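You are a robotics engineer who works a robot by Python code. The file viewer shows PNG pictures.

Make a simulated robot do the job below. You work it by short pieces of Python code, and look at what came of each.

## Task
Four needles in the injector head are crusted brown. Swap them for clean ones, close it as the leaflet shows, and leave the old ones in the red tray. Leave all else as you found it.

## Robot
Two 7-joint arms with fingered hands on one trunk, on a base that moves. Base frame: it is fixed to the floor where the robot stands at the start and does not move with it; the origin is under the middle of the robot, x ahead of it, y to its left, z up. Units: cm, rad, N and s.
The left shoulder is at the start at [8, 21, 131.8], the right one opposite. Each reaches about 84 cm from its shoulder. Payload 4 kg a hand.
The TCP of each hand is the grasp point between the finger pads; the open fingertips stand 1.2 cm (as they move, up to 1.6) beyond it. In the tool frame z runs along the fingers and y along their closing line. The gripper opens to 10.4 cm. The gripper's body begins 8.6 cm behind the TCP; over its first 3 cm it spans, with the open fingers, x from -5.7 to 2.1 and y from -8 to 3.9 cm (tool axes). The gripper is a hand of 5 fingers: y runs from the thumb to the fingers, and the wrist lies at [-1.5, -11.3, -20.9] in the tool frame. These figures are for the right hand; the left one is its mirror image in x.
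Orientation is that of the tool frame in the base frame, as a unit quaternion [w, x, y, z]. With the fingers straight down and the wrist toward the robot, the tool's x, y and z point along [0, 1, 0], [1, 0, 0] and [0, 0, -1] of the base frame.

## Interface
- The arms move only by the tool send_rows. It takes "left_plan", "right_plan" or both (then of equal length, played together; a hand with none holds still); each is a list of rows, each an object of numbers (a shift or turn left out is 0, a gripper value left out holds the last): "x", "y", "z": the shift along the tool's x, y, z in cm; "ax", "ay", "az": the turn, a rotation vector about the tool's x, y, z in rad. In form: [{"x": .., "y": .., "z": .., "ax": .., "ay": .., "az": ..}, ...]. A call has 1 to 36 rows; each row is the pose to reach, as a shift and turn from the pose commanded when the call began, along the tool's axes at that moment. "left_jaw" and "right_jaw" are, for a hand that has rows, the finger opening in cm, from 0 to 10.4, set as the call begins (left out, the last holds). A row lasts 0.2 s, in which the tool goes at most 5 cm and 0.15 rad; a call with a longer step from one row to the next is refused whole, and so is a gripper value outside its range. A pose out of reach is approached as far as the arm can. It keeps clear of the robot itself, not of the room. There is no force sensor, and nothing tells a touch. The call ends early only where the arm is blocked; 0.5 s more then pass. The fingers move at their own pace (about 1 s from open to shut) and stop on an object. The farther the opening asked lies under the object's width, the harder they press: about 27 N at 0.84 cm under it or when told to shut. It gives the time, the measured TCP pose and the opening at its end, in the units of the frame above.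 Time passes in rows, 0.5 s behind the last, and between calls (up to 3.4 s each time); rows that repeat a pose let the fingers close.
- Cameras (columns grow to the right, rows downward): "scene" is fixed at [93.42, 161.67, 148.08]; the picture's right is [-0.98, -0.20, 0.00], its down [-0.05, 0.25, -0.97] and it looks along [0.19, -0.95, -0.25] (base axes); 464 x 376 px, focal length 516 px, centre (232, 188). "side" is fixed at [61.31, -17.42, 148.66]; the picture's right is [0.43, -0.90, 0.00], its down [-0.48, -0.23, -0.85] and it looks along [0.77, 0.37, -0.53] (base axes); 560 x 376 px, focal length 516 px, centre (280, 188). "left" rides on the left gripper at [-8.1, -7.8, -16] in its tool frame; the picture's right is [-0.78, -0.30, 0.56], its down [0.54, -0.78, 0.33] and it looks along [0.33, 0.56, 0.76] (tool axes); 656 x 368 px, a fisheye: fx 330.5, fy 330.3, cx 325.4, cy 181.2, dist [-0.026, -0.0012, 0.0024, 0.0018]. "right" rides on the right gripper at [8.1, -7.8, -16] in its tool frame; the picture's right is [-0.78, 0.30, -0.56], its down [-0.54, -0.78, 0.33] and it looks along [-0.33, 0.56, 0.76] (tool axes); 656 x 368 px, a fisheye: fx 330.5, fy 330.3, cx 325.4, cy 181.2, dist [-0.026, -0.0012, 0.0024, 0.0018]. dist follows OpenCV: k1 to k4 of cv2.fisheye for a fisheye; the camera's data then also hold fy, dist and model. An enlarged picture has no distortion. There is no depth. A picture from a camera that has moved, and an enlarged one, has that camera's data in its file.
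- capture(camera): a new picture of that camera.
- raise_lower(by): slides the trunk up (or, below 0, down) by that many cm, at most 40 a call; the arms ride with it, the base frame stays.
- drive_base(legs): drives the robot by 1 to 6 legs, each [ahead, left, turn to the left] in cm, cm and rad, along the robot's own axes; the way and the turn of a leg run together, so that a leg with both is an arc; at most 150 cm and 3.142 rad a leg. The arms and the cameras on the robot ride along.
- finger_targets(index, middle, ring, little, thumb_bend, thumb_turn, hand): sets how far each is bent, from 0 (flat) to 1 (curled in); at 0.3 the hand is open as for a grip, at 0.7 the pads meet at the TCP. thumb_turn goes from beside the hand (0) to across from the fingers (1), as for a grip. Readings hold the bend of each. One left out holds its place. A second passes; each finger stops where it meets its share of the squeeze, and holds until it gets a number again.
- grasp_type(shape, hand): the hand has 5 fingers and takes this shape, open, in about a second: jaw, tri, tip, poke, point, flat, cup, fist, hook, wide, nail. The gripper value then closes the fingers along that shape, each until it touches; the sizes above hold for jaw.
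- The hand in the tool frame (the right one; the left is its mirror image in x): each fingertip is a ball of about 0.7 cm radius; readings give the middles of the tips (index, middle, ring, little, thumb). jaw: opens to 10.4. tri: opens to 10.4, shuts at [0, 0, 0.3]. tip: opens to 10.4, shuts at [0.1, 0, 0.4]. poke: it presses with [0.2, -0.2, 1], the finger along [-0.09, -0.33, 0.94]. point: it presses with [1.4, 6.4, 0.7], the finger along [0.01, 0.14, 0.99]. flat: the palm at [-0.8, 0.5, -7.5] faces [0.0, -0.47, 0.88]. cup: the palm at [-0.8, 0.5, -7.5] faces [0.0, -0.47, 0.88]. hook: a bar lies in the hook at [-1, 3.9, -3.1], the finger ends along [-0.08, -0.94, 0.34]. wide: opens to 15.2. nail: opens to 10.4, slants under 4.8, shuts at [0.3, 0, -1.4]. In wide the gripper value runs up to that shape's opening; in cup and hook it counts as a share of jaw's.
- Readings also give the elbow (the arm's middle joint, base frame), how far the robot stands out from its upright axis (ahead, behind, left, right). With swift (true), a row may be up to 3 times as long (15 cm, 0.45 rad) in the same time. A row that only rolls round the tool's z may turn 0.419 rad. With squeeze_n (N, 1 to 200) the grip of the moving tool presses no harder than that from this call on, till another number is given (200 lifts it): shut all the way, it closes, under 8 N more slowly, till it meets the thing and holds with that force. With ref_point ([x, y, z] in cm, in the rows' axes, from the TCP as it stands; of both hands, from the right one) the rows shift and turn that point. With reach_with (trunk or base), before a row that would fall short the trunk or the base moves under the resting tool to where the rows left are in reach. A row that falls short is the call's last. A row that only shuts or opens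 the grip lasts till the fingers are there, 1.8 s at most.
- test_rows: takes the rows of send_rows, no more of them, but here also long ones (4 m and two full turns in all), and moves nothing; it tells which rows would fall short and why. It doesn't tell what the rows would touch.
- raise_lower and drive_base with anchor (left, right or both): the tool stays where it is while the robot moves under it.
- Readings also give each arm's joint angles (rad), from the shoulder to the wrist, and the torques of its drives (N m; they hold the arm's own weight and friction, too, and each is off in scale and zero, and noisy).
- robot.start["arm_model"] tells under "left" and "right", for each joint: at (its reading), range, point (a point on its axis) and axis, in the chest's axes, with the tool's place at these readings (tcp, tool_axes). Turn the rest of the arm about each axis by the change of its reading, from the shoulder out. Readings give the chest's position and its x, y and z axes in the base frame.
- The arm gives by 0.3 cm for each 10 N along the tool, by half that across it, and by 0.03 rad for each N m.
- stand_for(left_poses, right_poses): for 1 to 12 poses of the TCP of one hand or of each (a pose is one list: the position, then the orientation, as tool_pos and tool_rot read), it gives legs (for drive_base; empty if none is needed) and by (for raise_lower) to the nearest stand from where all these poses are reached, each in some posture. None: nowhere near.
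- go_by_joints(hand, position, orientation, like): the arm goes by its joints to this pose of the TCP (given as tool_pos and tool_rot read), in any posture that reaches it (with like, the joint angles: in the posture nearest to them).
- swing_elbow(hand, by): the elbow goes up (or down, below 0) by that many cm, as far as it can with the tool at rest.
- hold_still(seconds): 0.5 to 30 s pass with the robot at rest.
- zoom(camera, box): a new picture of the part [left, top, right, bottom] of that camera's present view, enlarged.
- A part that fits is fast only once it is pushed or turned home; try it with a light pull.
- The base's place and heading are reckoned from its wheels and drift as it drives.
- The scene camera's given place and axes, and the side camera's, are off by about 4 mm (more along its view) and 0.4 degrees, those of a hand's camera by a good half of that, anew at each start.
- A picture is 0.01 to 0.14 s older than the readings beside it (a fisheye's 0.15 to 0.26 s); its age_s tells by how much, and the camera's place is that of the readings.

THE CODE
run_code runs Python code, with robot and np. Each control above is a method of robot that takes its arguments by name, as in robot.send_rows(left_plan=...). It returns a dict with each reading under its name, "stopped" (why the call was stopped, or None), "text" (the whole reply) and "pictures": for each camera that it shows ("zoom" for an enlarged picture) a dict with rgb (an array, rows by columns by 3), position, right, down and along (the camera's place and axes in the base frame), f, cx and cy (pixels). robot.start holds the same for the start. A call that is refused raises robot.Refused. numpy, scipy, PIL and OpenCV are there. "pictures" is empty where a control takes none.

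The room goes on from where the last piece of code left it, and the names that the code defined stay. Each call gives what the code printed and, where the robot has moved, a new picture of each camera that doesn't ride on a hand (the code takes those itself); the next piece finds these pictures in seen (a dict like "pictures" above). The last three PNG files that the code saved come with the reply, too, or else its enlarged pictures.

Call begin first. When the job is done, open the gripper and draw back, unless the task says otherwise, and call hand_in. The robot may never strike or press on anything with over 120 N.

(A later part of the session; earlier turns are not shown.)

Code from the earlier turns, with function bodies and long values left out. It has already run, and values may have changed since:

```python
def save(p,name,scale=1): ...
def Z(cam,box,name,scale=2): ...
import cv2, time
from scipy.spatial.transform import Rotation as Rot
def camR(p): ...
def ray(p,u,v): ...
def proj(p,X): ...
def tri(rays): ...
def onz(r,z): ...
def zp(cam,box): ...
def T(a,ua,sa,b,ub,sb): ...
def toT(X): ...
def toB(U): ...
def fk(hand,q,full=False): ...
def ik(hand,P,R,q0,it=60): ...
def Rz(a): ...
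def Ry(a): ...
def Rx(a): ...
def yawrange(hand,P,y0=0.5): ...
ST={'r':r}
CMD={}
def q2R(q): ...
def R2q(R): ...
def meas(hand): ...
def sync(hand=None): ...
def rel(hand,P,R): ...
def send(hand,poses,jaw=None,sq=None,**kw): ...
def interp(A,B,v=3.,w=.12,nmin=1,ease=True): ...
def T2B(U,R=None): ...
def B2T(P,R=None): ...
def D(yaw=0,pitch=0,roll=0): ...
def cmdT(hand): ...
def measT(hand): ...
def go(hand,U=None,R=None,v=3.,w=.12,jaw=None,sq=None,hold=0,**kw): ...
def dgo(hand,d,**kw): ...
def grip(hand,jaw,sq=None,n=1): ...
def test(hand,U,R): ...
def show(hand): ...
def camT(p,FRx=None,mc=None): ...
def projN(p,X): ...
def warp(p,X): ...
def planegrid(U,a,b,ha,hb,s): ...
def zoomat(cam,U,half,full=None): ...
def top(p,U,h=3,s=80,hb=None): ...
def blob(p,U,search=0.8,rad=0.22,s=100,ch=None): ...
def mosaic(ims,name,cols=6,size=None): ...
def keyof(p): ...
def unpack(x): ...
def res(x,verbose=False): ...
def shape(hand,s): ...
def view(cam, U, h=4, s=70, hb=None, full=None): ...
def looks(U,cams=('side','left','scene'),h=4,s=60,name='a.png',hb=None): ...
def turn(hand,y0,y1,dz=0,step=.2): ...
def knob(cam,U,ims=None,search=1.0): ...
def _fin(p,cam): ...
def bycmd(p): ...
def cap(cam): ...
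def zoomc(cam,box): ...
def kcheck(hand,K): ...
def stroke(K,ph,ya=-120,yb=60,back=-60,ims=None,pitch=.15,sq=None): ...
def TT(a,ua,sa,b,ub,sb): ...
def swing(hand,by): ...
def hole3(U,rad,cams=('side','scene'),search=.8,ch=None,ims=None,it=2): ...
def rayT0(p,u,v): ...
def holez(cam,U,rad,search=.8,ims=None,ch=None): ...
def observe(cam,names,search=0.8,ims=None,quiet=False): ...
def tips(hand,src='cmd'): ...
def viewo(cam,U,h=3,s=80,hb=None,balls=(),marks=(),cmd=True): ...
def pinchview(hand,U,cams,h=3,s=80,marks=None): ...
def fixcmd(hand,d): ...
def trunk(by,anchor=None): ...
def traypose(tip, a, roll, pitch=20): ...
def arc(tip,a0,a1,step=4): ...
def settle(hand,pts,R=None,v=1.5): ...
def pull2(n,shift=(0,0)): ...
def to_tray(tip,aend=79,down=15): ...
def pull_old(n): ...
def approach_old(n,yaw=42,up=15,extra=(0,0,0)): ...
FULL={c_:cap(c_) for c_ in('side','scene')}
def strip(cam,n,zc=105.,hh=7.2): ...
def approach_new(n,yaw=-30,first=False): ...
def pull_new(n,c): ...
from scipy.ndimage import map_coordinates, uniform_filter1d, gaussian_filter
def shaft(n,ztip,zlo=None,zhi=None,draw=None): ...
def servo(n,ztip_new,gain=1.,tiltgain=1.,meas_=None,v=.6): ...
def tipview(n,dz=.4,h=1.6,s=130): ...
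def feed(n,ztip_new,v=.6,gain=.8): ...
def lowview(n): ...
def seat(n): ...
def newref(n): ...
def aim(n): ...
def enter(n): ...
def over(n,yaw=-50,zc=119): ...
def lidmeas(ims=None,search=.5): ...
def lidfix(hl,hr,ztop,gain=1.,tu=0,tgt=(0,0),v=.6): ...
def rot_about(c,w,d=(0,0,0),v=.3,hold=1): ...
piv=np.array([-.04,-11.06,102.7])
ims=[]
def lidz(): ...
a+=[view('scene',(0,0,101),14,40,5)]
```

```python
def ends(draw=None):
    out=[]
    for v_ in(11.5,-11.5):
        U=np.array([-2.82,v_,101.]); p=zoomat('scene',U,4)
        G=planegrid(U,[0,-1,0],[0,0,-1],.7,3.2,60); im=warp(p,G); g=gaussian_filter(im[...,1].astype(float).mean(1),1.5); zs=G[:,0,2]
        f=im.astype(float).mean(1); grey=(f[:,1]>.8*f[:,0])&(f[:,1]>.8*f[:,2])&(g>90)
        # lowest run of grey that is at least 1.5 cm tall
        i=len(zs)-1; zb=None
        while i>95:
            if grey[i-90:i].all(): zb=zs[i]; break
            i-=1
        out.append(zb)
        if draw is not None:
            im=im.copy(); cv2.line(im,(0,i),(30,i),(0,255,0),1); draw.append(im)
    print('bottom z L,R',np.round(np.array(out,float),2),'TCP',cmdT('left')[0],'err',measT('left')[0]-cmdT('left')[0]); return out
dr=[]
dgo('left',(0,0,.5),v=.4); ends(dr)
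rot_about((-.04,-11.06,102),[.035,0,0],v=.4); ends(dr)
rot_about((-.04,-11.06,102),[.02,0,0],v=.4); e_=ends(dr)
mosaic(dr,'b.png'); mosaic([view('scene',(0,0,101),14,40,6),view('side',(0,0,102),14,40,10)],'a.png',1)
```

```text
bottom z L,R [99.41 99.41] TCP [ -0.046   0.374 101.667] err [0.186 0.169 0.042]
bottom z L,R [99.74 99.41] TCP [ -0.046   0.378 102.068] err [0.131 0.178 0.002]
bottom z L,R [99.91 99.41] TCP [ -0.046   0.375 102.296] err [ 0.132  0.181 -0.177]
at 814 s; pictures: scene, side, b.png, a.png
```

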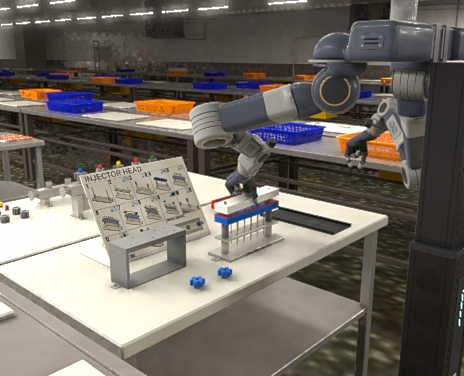

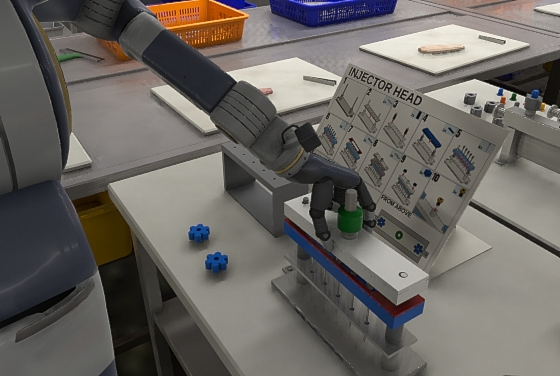

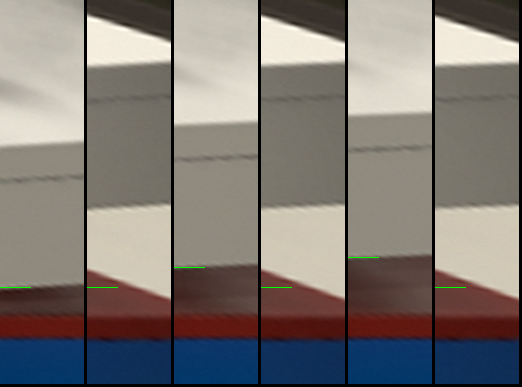

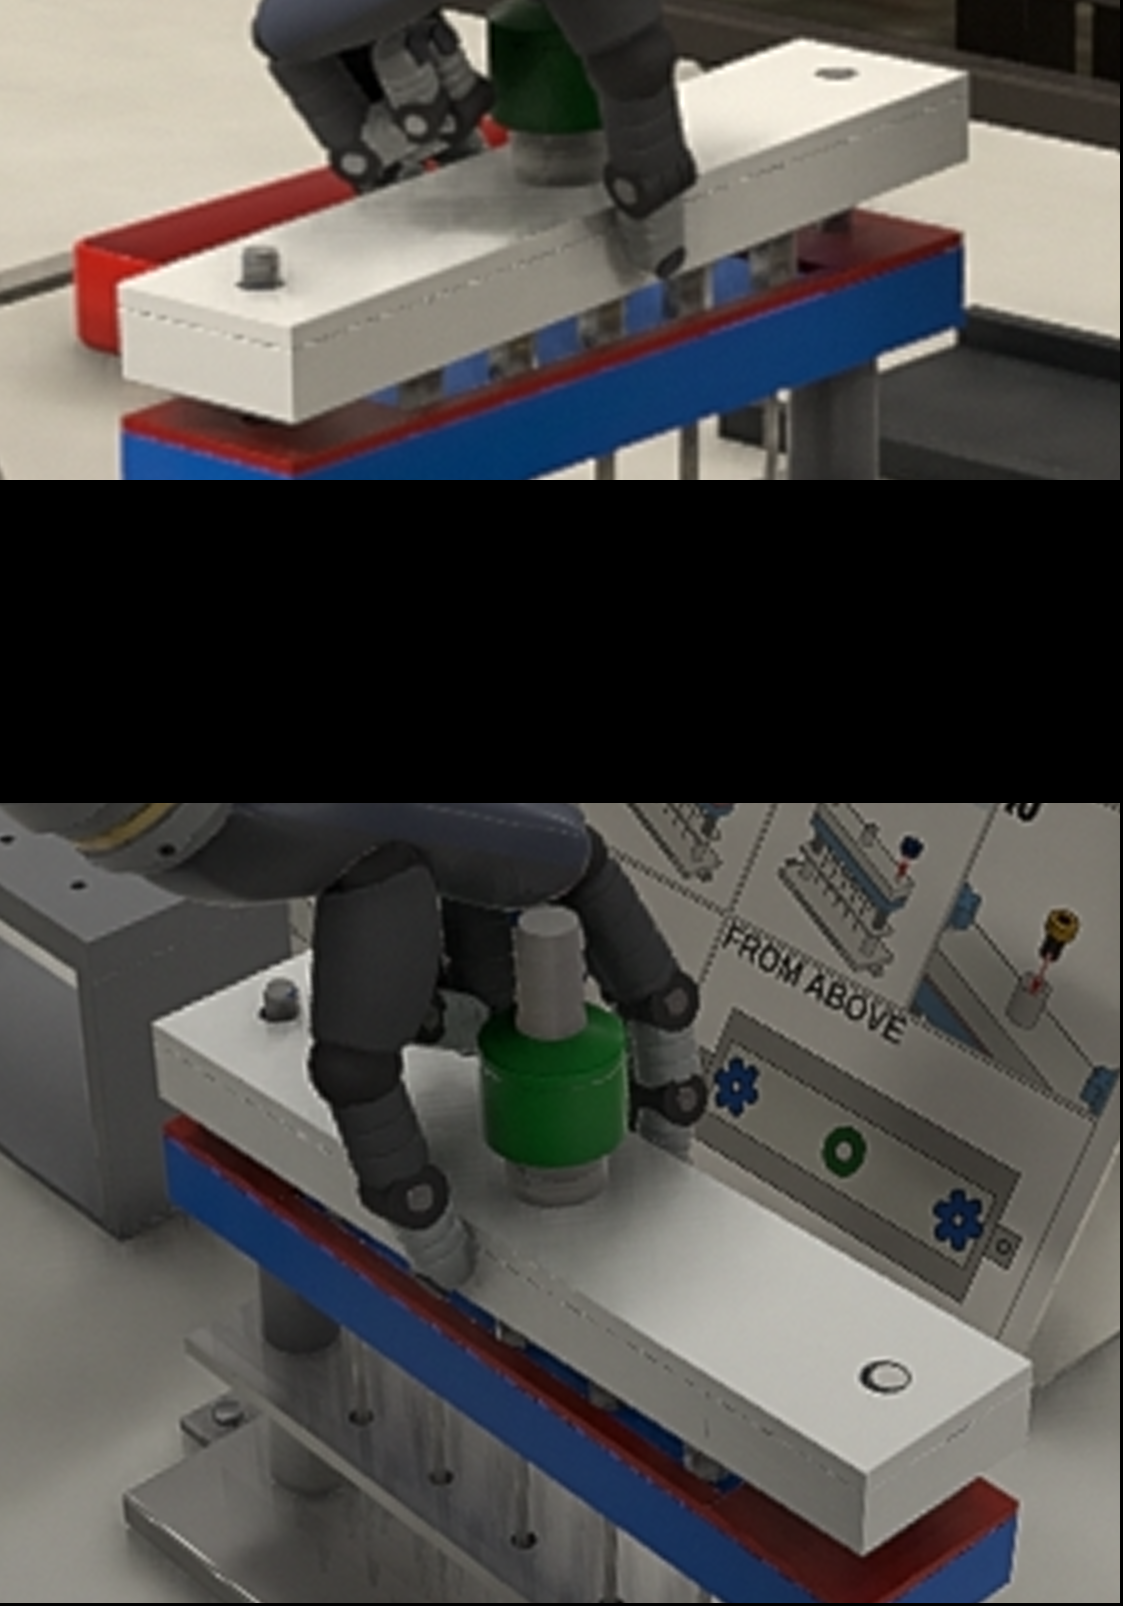

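```python
def ends(draw=None):
    out=[]
    for v_ in(11.9,-11.9):
        U=np.array([-2.82,v_,103.]); p=zoomat('scene',U,3.5)
        G=planegrid(U,[0,-1,0],[0,0,-1],.4,2.4,60); im=warp(p,G); g=gaussian_filter(im[...,1].astype(float).mean(1),1.5); zs=G[:,0,2]
        d=g[4:]-g[:-4]; ok=(g[:-4]>175)&(g[4:]>95); d[~ok]=0; i=int(d.argmin())+2; out.append(zs[i])
        if draw is not None:
            im=im.copy(); cv2.line(im,(0,i),(20,i),(0,255,0),1); draw.append(im)
    print('top z L,R',np.round(np.array(out,float),2),'TCP',cmdT('left')[0],'err',measT('left')[0]-cmdT('left')[0],ST['r']['left_fingertips'][4]); return out
dr=[]
dgo('left',(.16,.03,0),hold=1); ends(dr)
rot_about((-.04,-11.06,102),[.02,0,0],(0,0,.25),v=.4); e_=ends(dr)
mosaic(dr,'b.png')
def ringview(): 
    out=[]
    for v_,z in zip((11.0,-11.06),e_):
        p=zoomat('side',(0,v_,z),2); out.append(top(p,(-.04,v_,z),1.2,160)[0])
    return out
mosaic(ringview(),'a.png')
```

```text
top z L,R [102.51 103.14] TCP [  0.114   0.405 102.296] err [ 0.029  0.057 -0.087] [0.07, -3.28, 0.29]
top z L,R [103.66 103.02] TCP [  0.114   0.397 102.776] err [-0.029  0.124  0.024] [0.07, -3.28, 0.29]
at 816 s; pictures: scene, side, b.png, a.png
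```

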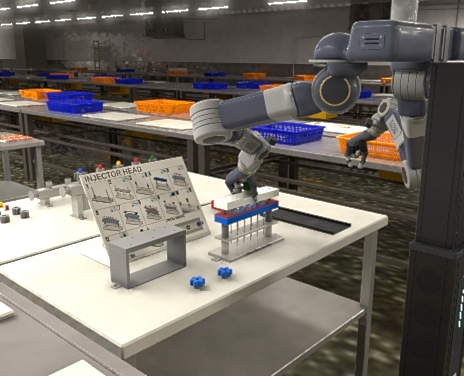

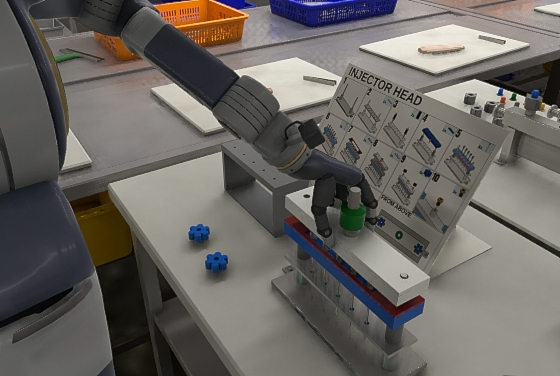

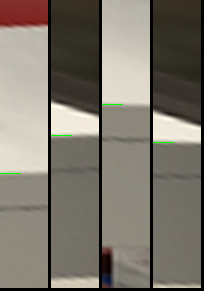

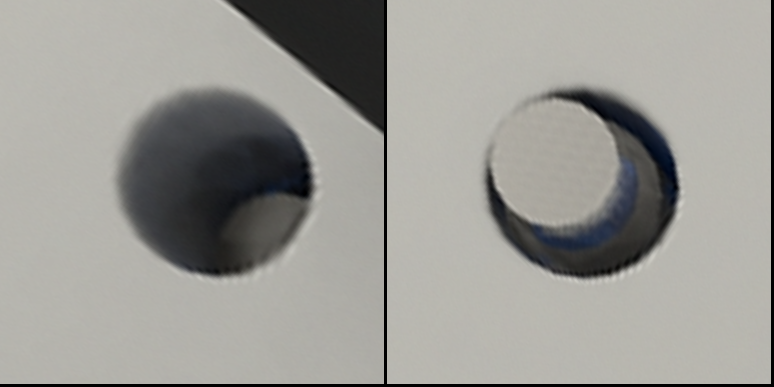

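```python
dr=[]
rot_about((-.04,-11.06,102),[-.022,0,.003],(-.03,.04,-.15),v=.4); e_=ends(dr)
for k in range(8):
    L_,R_=e_
    if max(L_,R_)<101.5: break
    dz=measT('left')[0][2]-cmdT('left')[0][2]
    if dz>.35 or abs(L_-R_)>.8: print('stop'); break
    rot_about((0,0,102),[np.clip(-(L_-R_)/23.8*.8,-.02,.02),0,0],(0,0,-min(.35,(L_+R_)/2-101.25)),v=.4); e_=ends(dr)
mosaic(dr,'b.png',20); mosaic([view('scene',(0,0,101),14,40,6)],'a.png',1)
```

```text
top z L,R [103.64 102.36] TCP [  0.05    0.451 102.373] err [ 0.181 -0.017 -0.114] [0.07, -3.28, 0.29]
stop
at 817 s; pictures: scene, side, b.png, a.png
```

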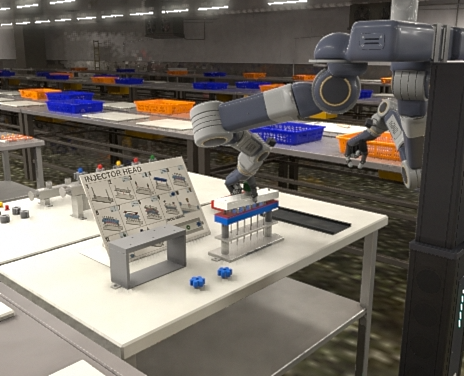

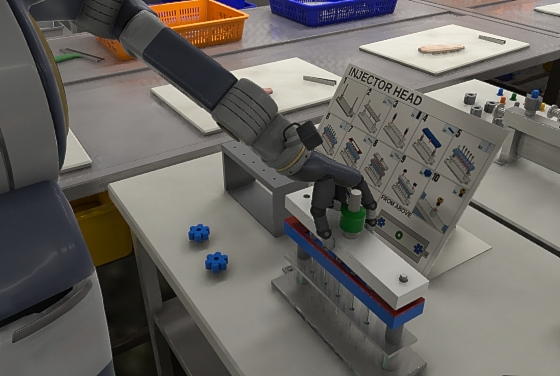

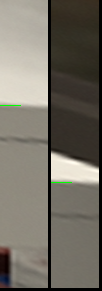

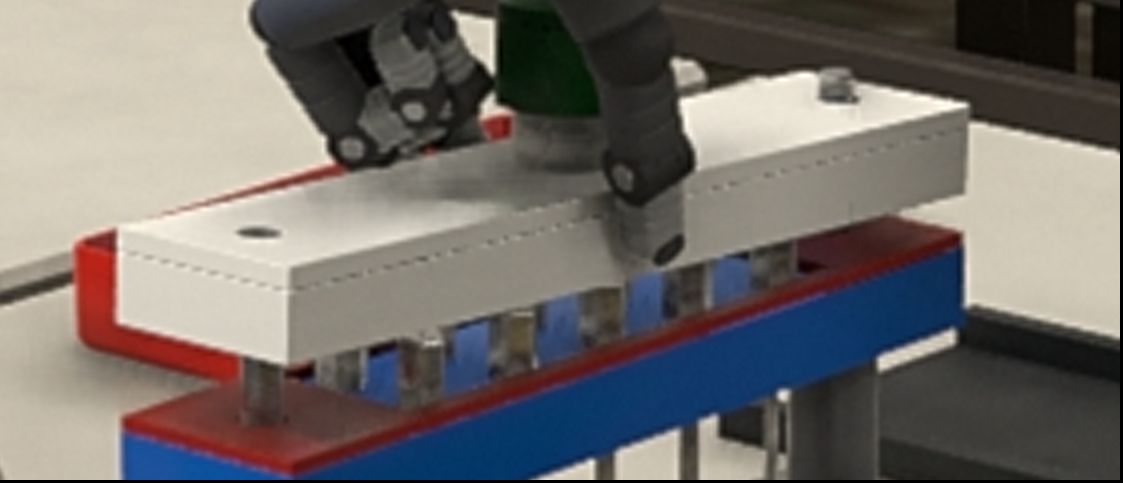

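```python
dr=[]
rot_about((-.04,-11.06,102),[-.01,0,.004],(-.04,.10,.1),v=.4,hold=2); e_=ends(dr)
mosaic(ringview(),'a.png')
```

```text
top z L,R [103.46 102.56] TCP [ -0.036   0.555 102.358] err [ 0.212 -0.108 -0.079] [0.07, -3.28, 0.29]
at 818 s; pictures: scene, side, a.png
```

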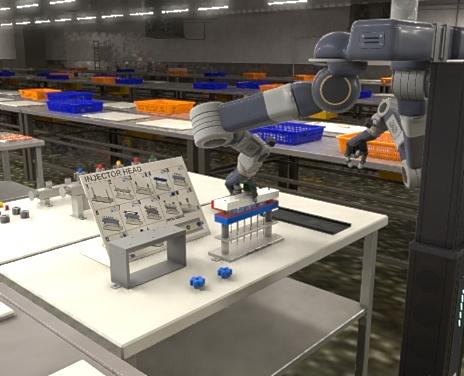

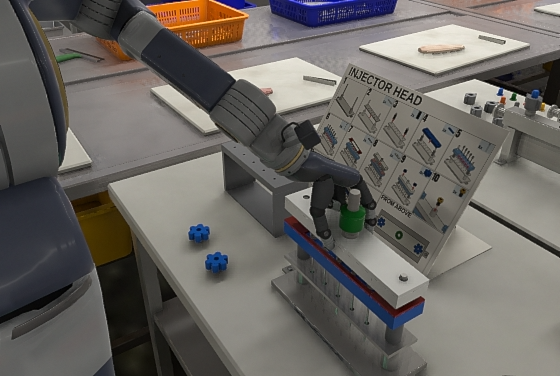

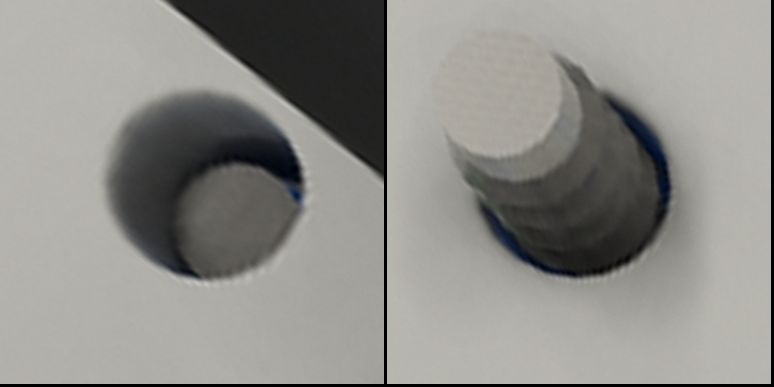

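```python
dr=[]
rot_about((-.04,-11.06,102),[-.02,0,0],(.04,0,0),v=.4); e_=ends(dr)
for k in range(9):
    L_,R_=e_
    if max(L_,R_)<101.5: break
    dz=measT('left')[0][2]-cmdT('left')[0][2]
    if dz>.35 or abs(L_-R_)>1.0: print('stop'); break
    rot_about((0,0,102),[np.clip(-(L_-R_)/23.8*.8,-.02,.02),0,0],(0,0,-min(.3,(L_+R_)/2-101.25)),v=.4); e_=ends(dr)
mosaic(dr,'b.png',20); mosaic([view('scene',(0,0,101),14,40,6)],'a.png',1)
```

```text
top z L,R [102.91 102.56] TCP [  0.004   0.56  102.126] err [ 0.163 -0.001  0.094] [0.07, -3.28, 0.29]
top z L,R [102.46 102.36] TCP [  0.004   0.561 101.819] err [ 0.019  0.155 -0.01 ] [0.07, -3.28, 0.29]
top z L,R [102.26 102.16] TCP [  0.004   0.56  101.517] err [ 0.192 -0.09   0.132] [0.07, -3.28, 0.29]
top z L,R [101.96 101.84] TCP [  0.004   0.559 101.215] err [0.216 0.102 0.124] [-0.03, -3.2, 0.24]
top z L,R [101.48 101.74] TCP [  0.004   0.556 100.913] err [ 0.048  0.072 -0.084] [-0.03, -3.2, 0.24]
top z L,R [101.36 101.34] TCP [  0.004   0.565 100.618] err [0.142 0.003 0.171] [-0.03, -3.2, 0.24]
at 822 s; pictures: scene, side, b.png, a.png
```

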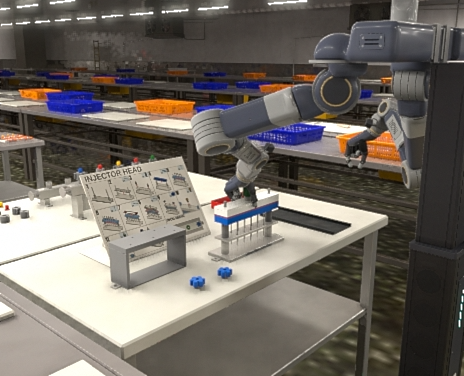

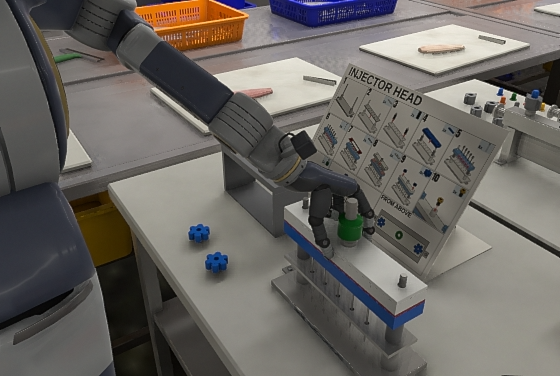

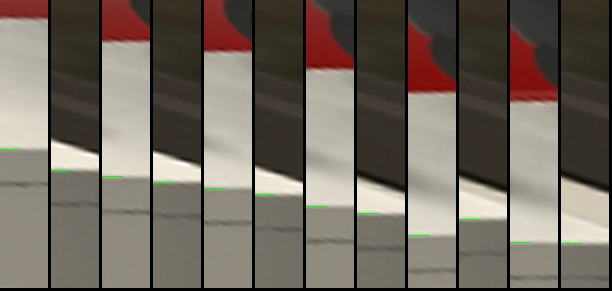

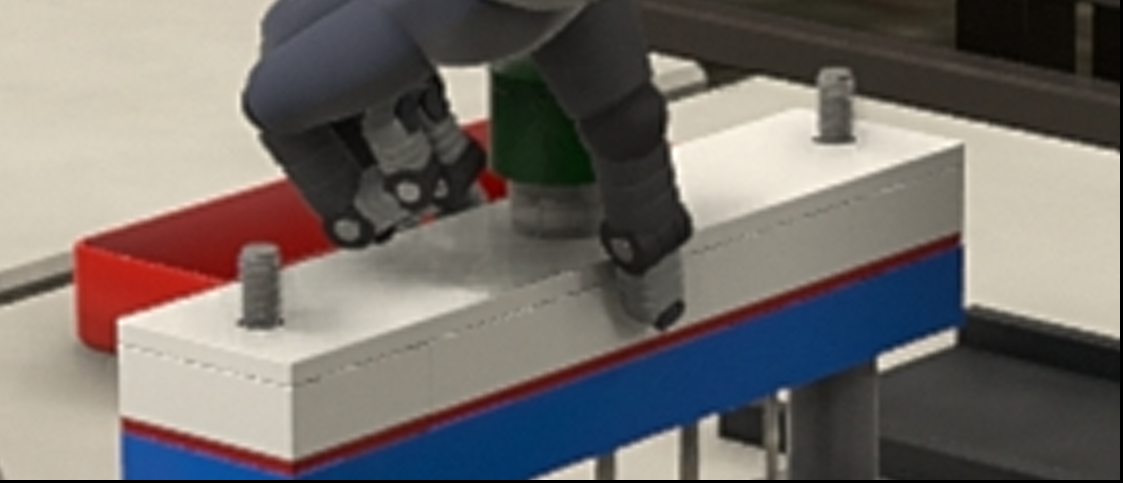

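```python
grip('left',8.2,n=4); dgo('left',(0,1.0,2),v=1); dgo('left',(0,2.5,10),v=2.5); show('left')
a=[view('side',(0,0,102),14,40,10)]
go('left',(-11,22,112),D(-40),v=4,jaw=6.2); show('left')
ims=[]; KP={}
for nm,U in(('R',(-11,23,87.3)),('L',(-10,33,87.3))):
    X,e=hole3(U,.5,ch=2,ims=ims,search=.5); X2,ph=knob('side',X,ims,search=.4); KP[nm]=(X,ph); print(nm,X,e,X2,ph)
mosaic(ims,'b.png',6,200); mosaic(a,'a.png')
```

```text
left t 827.3 T [ -0.05    4.217 112.466] err [-0.054  0.152 -0.153] rot err [ 0.003  0.001 -0.001] open 8.46 
   elbow [-21.532  41.357 139.956] q [0.637, 1.55, -1.892, 1.777, 0.817, -0.716, 1.677] chest z 140.15
left t 831.2 T [-11.098  22.229 112.267] err [-0.098  0.229  0.267] rot err [0.    0.002 0.001] open 6.1 
   elbow [-42.45   46.41  123.379] q [1.398, 0.974, -1.52, 2.042, 1.147, -1.232, -0.168] chest z 140.46
R [-11.145  23.069  87.329] [0.011, 0.011] [-11.152  23.072  87.312] 23.19944571986565
L [-9.97  32.974 87.334] [0.013, 0.013] [-9.967 32.973 87.313] 25.281623344677257
at 831 s; pictures: scene, side, b.png, a.png
```

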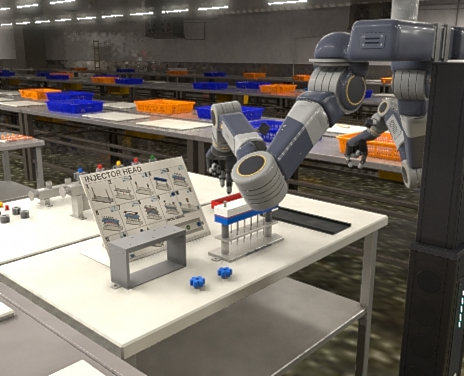

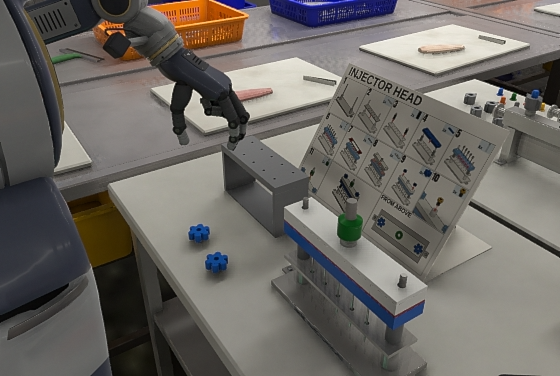

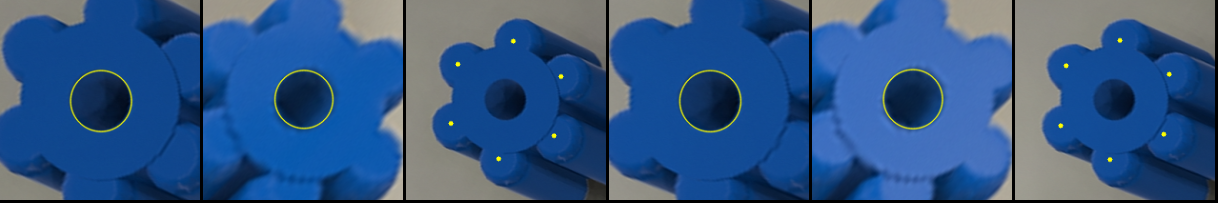

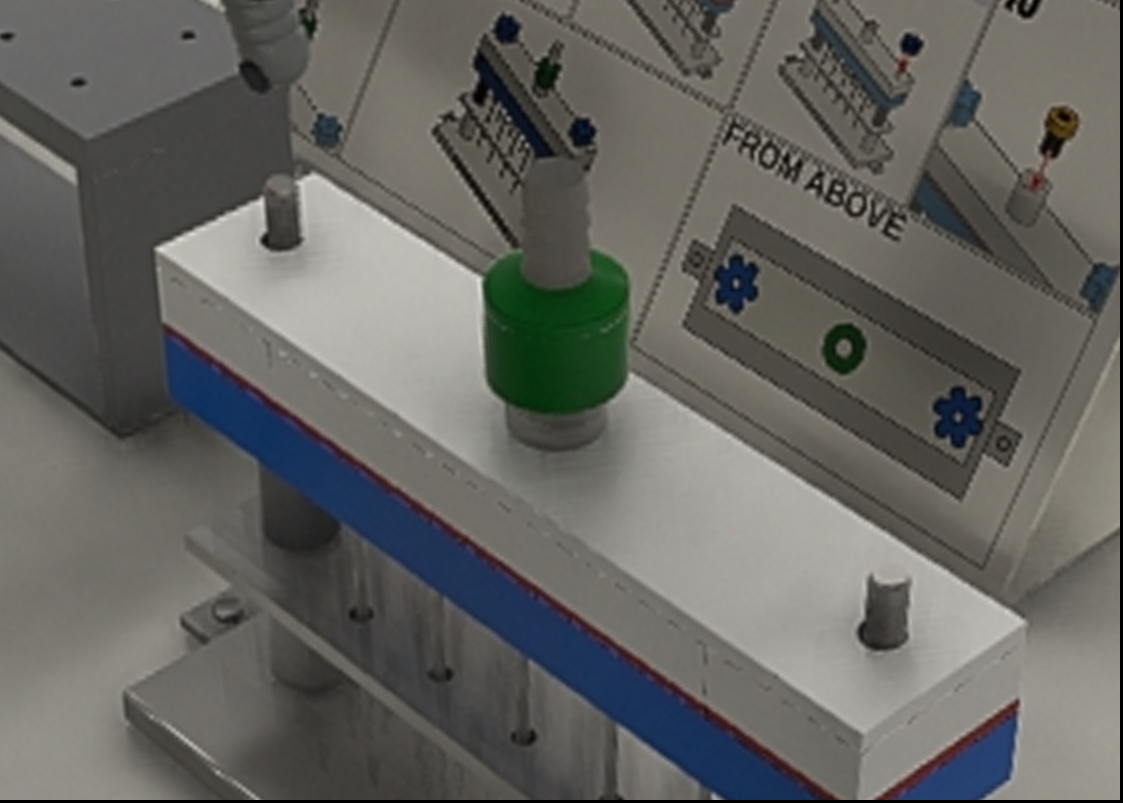

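```python
def pick_knob(nm):
    X,ph=KP[nm]; yaw=ph-60; c=X+.1*np.array([np.cos(np.radians(yaw)),np.sin(np.radians(yaw)),0])
    go('left',c+[0,0,12],D(yaw),v=4,jaw=6.0)
    settle('left',[c+[0,0,z] for z in(6,4,2.4)])
    go('left',c+[0,0,-.5],v=1,hold=1); show('left')
    a=[view(c_,X,4,45) for c_ in('side','left')]
    grip('left',0,sq=12); r=send('left',[CMD['left']]*5); print(r['left_opening'],r['left_fingertips'])
    r=dgo('left',(0,0,2),v=.7); print(r['left_opening'],r['left_fingertips'])
    a+=[view(c_,X+[0,0,1.5],4,45) for c_ in('side','left')]; mosaic(a,'a.png')
    assert 2.6<r['left_opening']<3.9
def knobmeas(ims=None):
    U,R=cmdT('left'); X,e=hole3(U+[0,0,.45],.5,ch=2,ims=ims,search=.4); print('knob',X,e); return X
def knobview(X,v_):
    return [viewo(c_,(X[0],X[1],X[2]-2),3,70,3.2,marks=[X,X-[0,0,2.62],(-.04,v_,103.2)]) for c_ in('side','scene')]
pick_knob('R')
U,R=cmdT('left'); go('left',[U[0],U[1],113],v=3); go('left',(-9,-6,114),D(-10),v=3); go('left',(0.06,-11.06,110),D(0),v=2)
swing('left',8)
go('left',(0.06,-11.06,106.6),v=1,hold=1); show('left')
ims=[]; X=knobmeas(ims); mosaic(ims,'b.png',6,200); mosaic(knobview(X,-11.06),'c.png')
```

```text
offset [0.067 0.149 0.176] spread [0.08  0.068 0.053]
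left t 837.4 T [-11.11   23.029  86.756] err [-0.045  0.02  -0.074] rot err [0.002 0.006 0.002] open 5.97 
   elbow [-46.638  40.072 116.459] q [1.581, 0.632, -2.021, 1.456, 0.967, -0.639, -0.59] chest z 140.5
0.03 [[-0.81, 0.34, 0.42], [0.77, 0.24, 0.3], [2.45, -0.49, -6.55], [3.66, -0.48, -7.09], [0.01, -0.41, 0.27]]
0.03 [[-0.81, 0.34, 0.42], [0.77, 0.24, 0.3], [2.53, -0.35, -6.55], [3.66, -0.48, -7.09], [0.01, -0.41, 0.27]]
Traceback (most recent call last):
  File "code93", line 16, in <module>
    pick_knob('R')
    ~~~~~~~~~^^^^^
  File "code93", line 11, in pick_knob
    assert 2.6<r['left_opening']<3.9
           ^^^^^^^^^^^^^^^^^^^^^^^^^
AssertionError
at 843 s; pictures: scene, side, a.png
```

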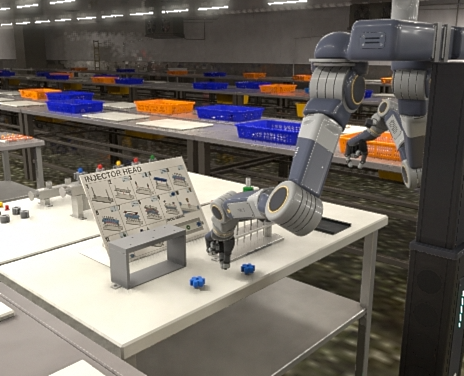

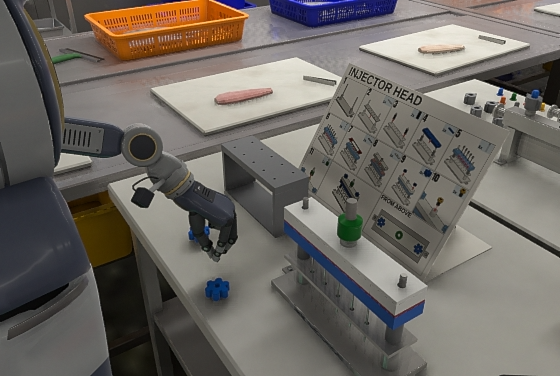

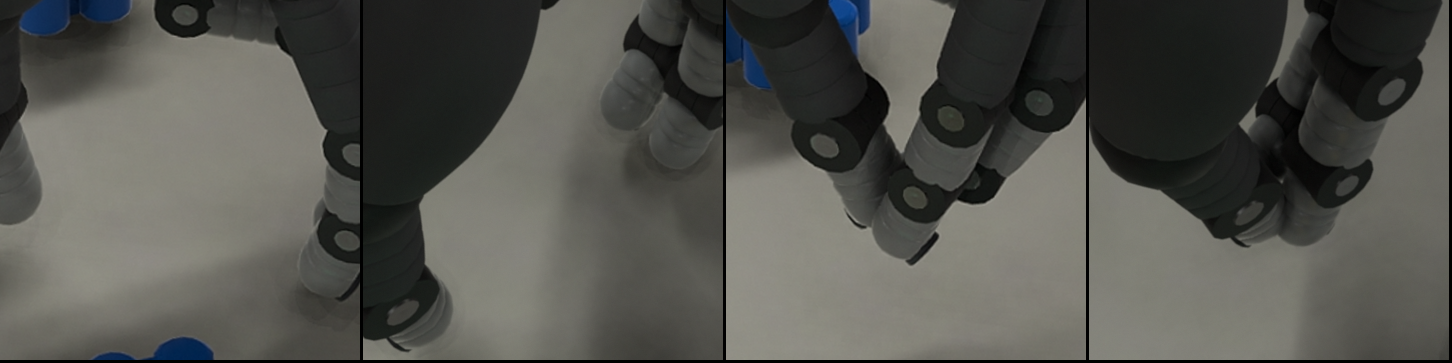

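```python
show('left')
X=tri([ray(camT(FULL['side']),217,289),ray(camT(FULL['scene']),247.5,268.5)]); print(X)
mosaic([view(c_,X[0],5,50) for c_ in('side','scene','left')],'a.png')
pl=cap('left'); save(pl,'b.png',1.5)
print(knob('side',KP['L'][0]))
```

```text
left t 843.0 T [-11.124  23.057  88.836] err [-0.059  0.048  0.006] rot err [0.002 0.006 0.002] open 0.03 
   elbow [-46.911  40.808 117.138] q [1.6, 0.651, -2.014, 1.531, 0.937, -0.688, -0.538] chest z 140.5
(array([-14.337,  16.65 ,  86.493]), [0.056, 0.056])
(array([-10.792,  33.298,  87.565]), np.float64(-9.032113155168258))
at 843 s; pictures: a.png, b.png
```

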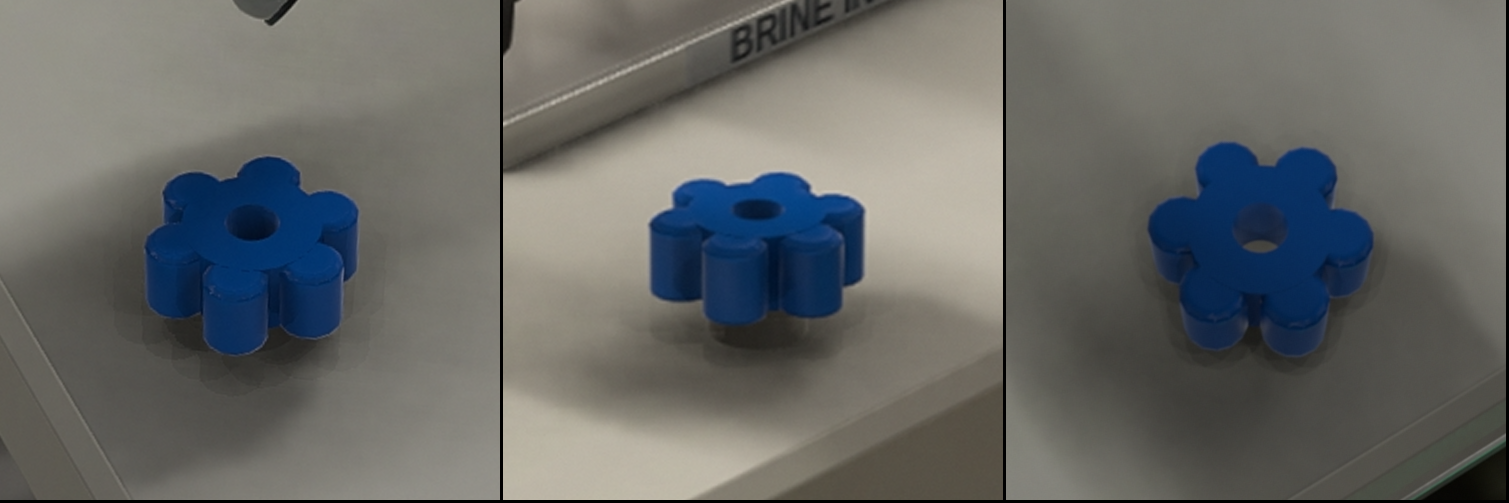

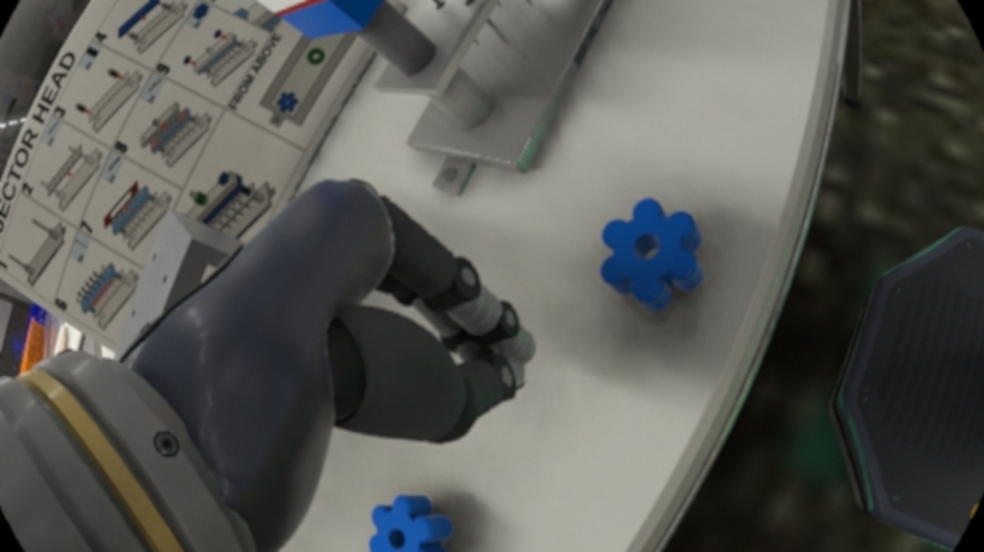

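```python
dgo('left',(0,0,11),v=2)
r=grip('left',7.4,sq=200,n=6); print(r['left_opening'],r['left_fingertips'])
ims=[]
for nm,U in(('R',(-14.35,16.65,87.32)),('L',(-9.97,32.97,87.32))):
    X,e=hole3(U,.5,ch=2,ims=ims,search=.5); X2,ph=knob('side',X,ims,search=.4); KP[nm]=(X,ph); print(nm,X,e,X2,ph)
mosaic(ims,'b.png',6,200)
def descend_knob(nm,zs):
    X,ph=KP[nm]; yaw=ph-60; c=X+.1*np.array([np.cos(np.radians(yaw)),np.sin(np.radians(yaw)),0])
    for z in zs:
        r=go('left',c+[0,0,z],D(yaw),v=1.5 if z>3 else .6,hold=2)
        k,q=holez('left',X,.5,.8,None,2)
        print(z,'err',measT('left')[0]-cmdT('left')[0],'knob',k-X,np.round(q,2),r['left_opening'],r['left_joint angles'],np.array(r['left_fingertips'])[[0,2,4]].tolist())
        if np.linalg.norm(k-X)>.7: raise RuntimeError('knob moved')
descend_knob('R',[12,8,5,3.5,2.4])
mosaic([view(c_,KP['R'][0]+[0,0,1],5,45) for c_ in('side','scene','left')],'a.png')
```

```text
7.44 [[-0.81, 4.31, 0.34], [0.83, 4.39, 0.43], [2.47, -0.77, -5.48], [3.59, -0.83, -6.19], [0.02, -4.51, 0.25]]
R [-14.331  16.541  87.322] [0.013, 0.013] [-14.331  16.541  87.29 ] 23.772684021503977
L [-9.97  32.977 87.337] [0.01, 0.01] [-9.965 32.975 87.323] 25.253348898201708
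12 err [-0.125 -0.237 -0.096] knob [-0.046 -0.146 -0.   ] [0.53 0.36] 7.44 [1.606, 0.695, -2.066, 1.974, 0.637, -0.951, -0.065] [[-0.81, 4.31, 0.34], [2.47, -0.77, -5.48], [0.02, -4.51, 0.25]]
8 err [-0.018 -0.057 -0.077] knob [ 0.    -0.009  0.   ] [0.54 0.37] 7.44 [1.602, 0.698, -2.15, 1.862, 0.611, -0.815, -0.063] [[-0.81, 4.31, 0.34], [2.47, -0.77, -5.48], [0.02, -4.51, 0.25]]
5 err [-0.001 -0.13  -0.166] knob [ 0.111 -0.135 -0.   ] [0.54 0.39] 7.44 [1.602, 0.674, -2.194, 1.768, 0.597, -0.726, -0.084] [[-0.81, 4.31, 0.34], [2.47, -0.77, -5.48], [0.02, -4.51, 0.25]]
3.5 err [-0.004 -0.168 -0.306] knob [ 0.184 -0.061 -0.   ] [0.54 0.39] 7.44 [1.6, 0.661, -2.215, 1.717, 0.592, -0.679, -0.094] [[-0.81, 4.31, 0.34], [2.47, -0.77, -5.48], [0.02, -4.51, 0.25]]
2.4 err [-0.018 -0.071 -0.077] knob [ 0.041 -0.053 -0.   ] [0.54 0.39] 7.44 [1.599, 0.654, -2.225, 1.686, 0.59, -0.651, -0.101] [[-0.81, 4.31, 0.34], [2.47, -0.77, -5.48], [0.02, -4.51, 0.25]]
at 854 s; pictures: scene, side, b.png, a.png
```

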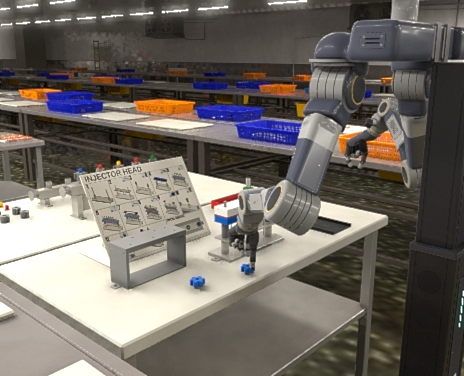

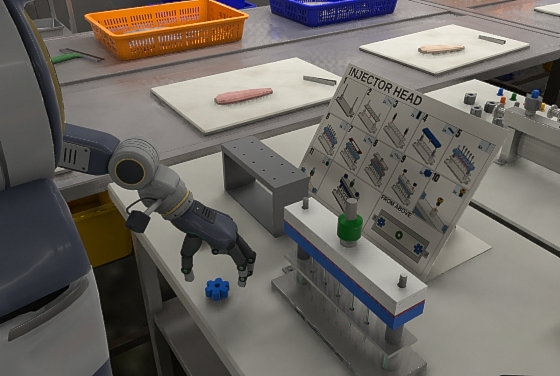

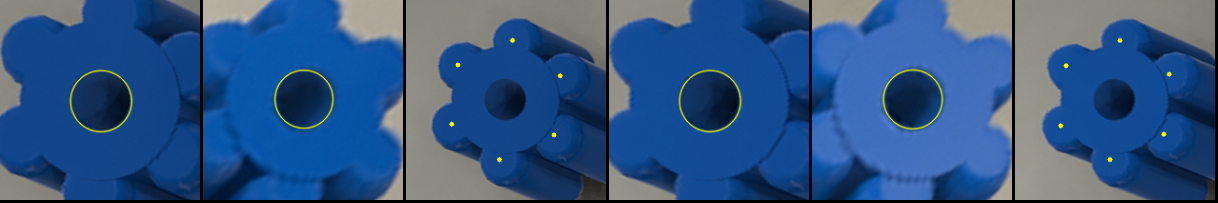

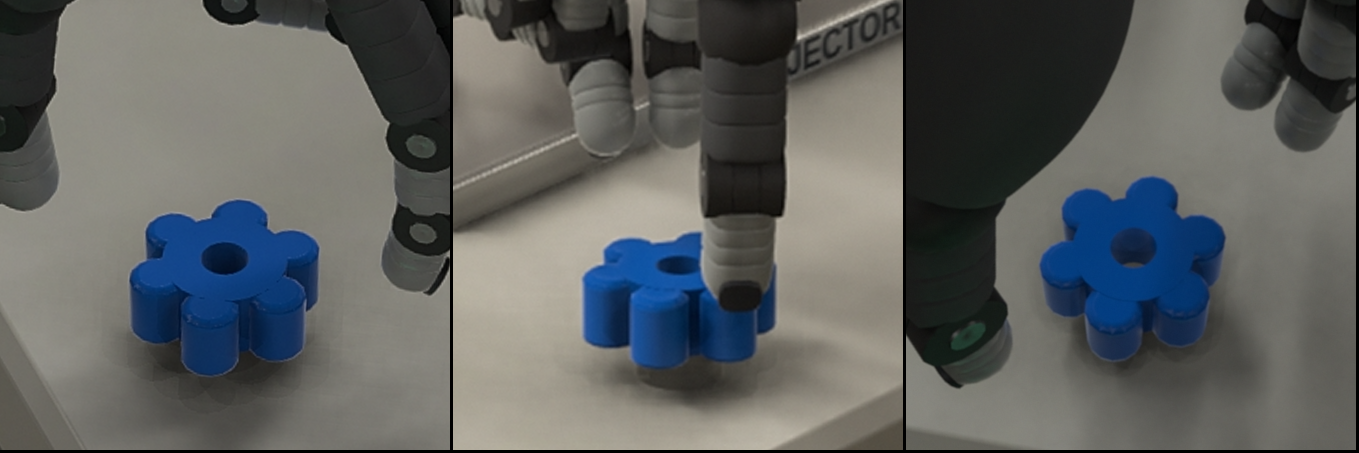

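```python
fixcmd('left',(-.02,-.08,-.12))
descend_knob('R',[1.0,-.5])
def close_knob(nm):
    X=KP[nm][0]; a=[view(c_,X,4,45) for c_ in('side','left')]
    grip('left',5.2,n=3)
    grip('left',0,sq=12); r=send('left',[CMD['left']]*5); print(r['left_opening'],r['left_fingertips'])
    r=dgo('left',(0,0,2),v=.7); print(r['left_opening'],r['left_fingertips'])
    a+=[view(c_,X+[0,0,1.5],4,45) for c_ in('side','left')]; mosaic(a,'a.png')
    assert 2.6<r['left_opening']<3.9
close_knob('R')
```

```text
1.0 err [-0.013  0.013 -0.107] knob [-0.013  0.066 -0.   ] [0.53 0.27] 7.44 [1.592, 0.646, -2.236, 1.642, 0.593, -0.614, -0.112] [[-0.81, 4.31, 0.34], [2.47, -0.77, -5.48], [0.02, -4.51, 0.25]]
-0.5 err [-0.004  0.264  0.153] knob [ 0.91  -0.179 -0.   ] [0.59 0.13] 7.44 [1.578, 0.637, -2.243, 1.59, 0.604, -0.569, -0.129] [[-0.81, 4.31, 0.34], [2.47, -0.77, -5.48], [0.02, -4.51, 0.25]]
Traceback (most recent call last):
  File "code96", line 3, in <module>
    descend_knob('R',[1.0,-.5])
    ~~~~~~~~~~~~^^^^^^^^^^^^^^^
  File "code95", line 14, in descend_knob
    if np.linalg.norm(k-X)>.7: raise RuntimeError('knob moved')
                               ^^^^^^^^^^^^^^^^^^^^^^^^^^^^^^^^
RuntimeError: knob moved
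at 857 s; pictures: scene, side, 1740_zoom.png, 1743_zoom.png
```

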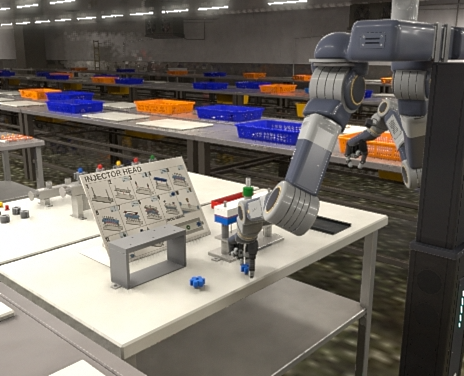

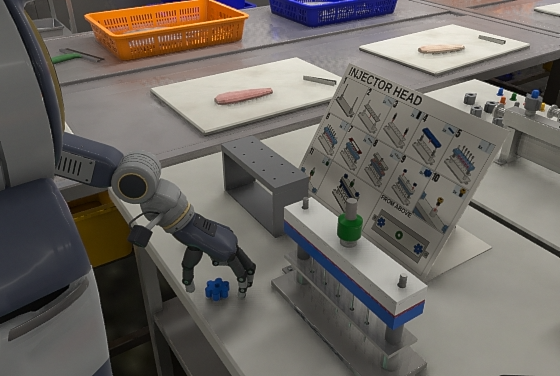

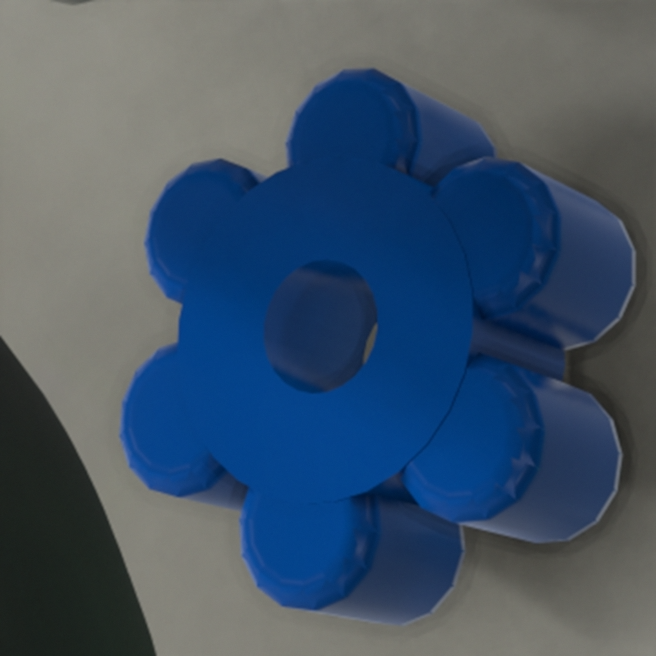

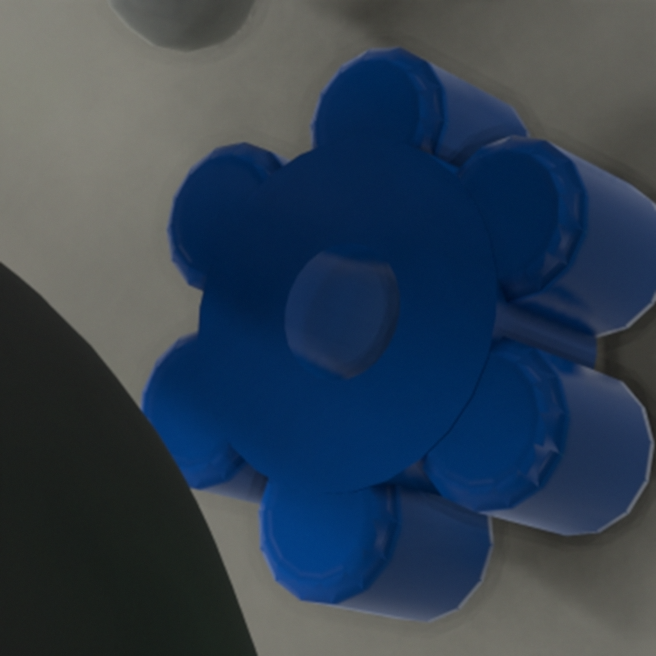

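```python
def close_knob(nm):
    X=KP[nm][0]; a=[view(c_,X,4,45) for c_ in('side','left')]
    grip('left',0,sq=12); r=send('left',[CMD['left']]*6); print(r['left_opening'],r['left_fingertips'])
    r=dgo('left',(0,0,2),v=.7); print(r['left_opening'],r['left_fingertips'])
    a+=[view(c_,X+[0,0,1.5],4,45) for c_ in('side','left')]; mosaic(a,'a.png')
    assert 2.6<r['left_opening']<3.9
close_knob('R')
U,R=cmdT('left'); go('left',[-12,17,113],v=3); go('left',(-9,-6,114),D(-10),v=3); go('left',(0.06,-11.06,110),D(0),v=2); show('left')
go('left',(0.06,-11.06,106.6),v=1,hold=1); show('left')
ims=[]; X=knobmeas(ims); mosaic(ims,'b.png',6,200); mosaic(knobview(X,-11.06),'c.png')
```

```text
3.12 [[-0.91, 2.07, 0.48], [0.99, 2.04, 0.38], [2.45, -0.42, -6.5], [3.7, -0.45, -7.17], [0.0, -2.68, 0.34]]
3.12 [[-0.91, 2.07, 0.48], [0.99, 2.04, 0.38], [2.45, -0.42, -6.5], [3.7, -0.45, -7.17], [0.0, -2.68, 0.34]]
left t 870.0 T [  0.095 -11.191 109.872] err [ 0.035 -0.131 -0.128] rot err [ 0.002  0.002 -0.004] open 3.14 
   elbow [-18.695  19.196 125.056] q [-0.188, 1.059, -1.182, 1.25, 0.342, -1.522, 1.232] chest z 140.57
left t 871.4 T [  0.044 -11.212 106.492] err [-0.016 -0.152 -0.108] rot err [ 0.002  0.002 -0.004] open 3.12 
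   elbow [-19.33   19.523 123.957] q [-0.187, 1.014, -1.223, 1.208, 0.312, -1.449, 1.262] chest z 140.56
knob [ -0.47  -11.353 106.997] [0.016, 0.016]
at 871 s; pictures: scene, side, a.png, b.png, c.png
```

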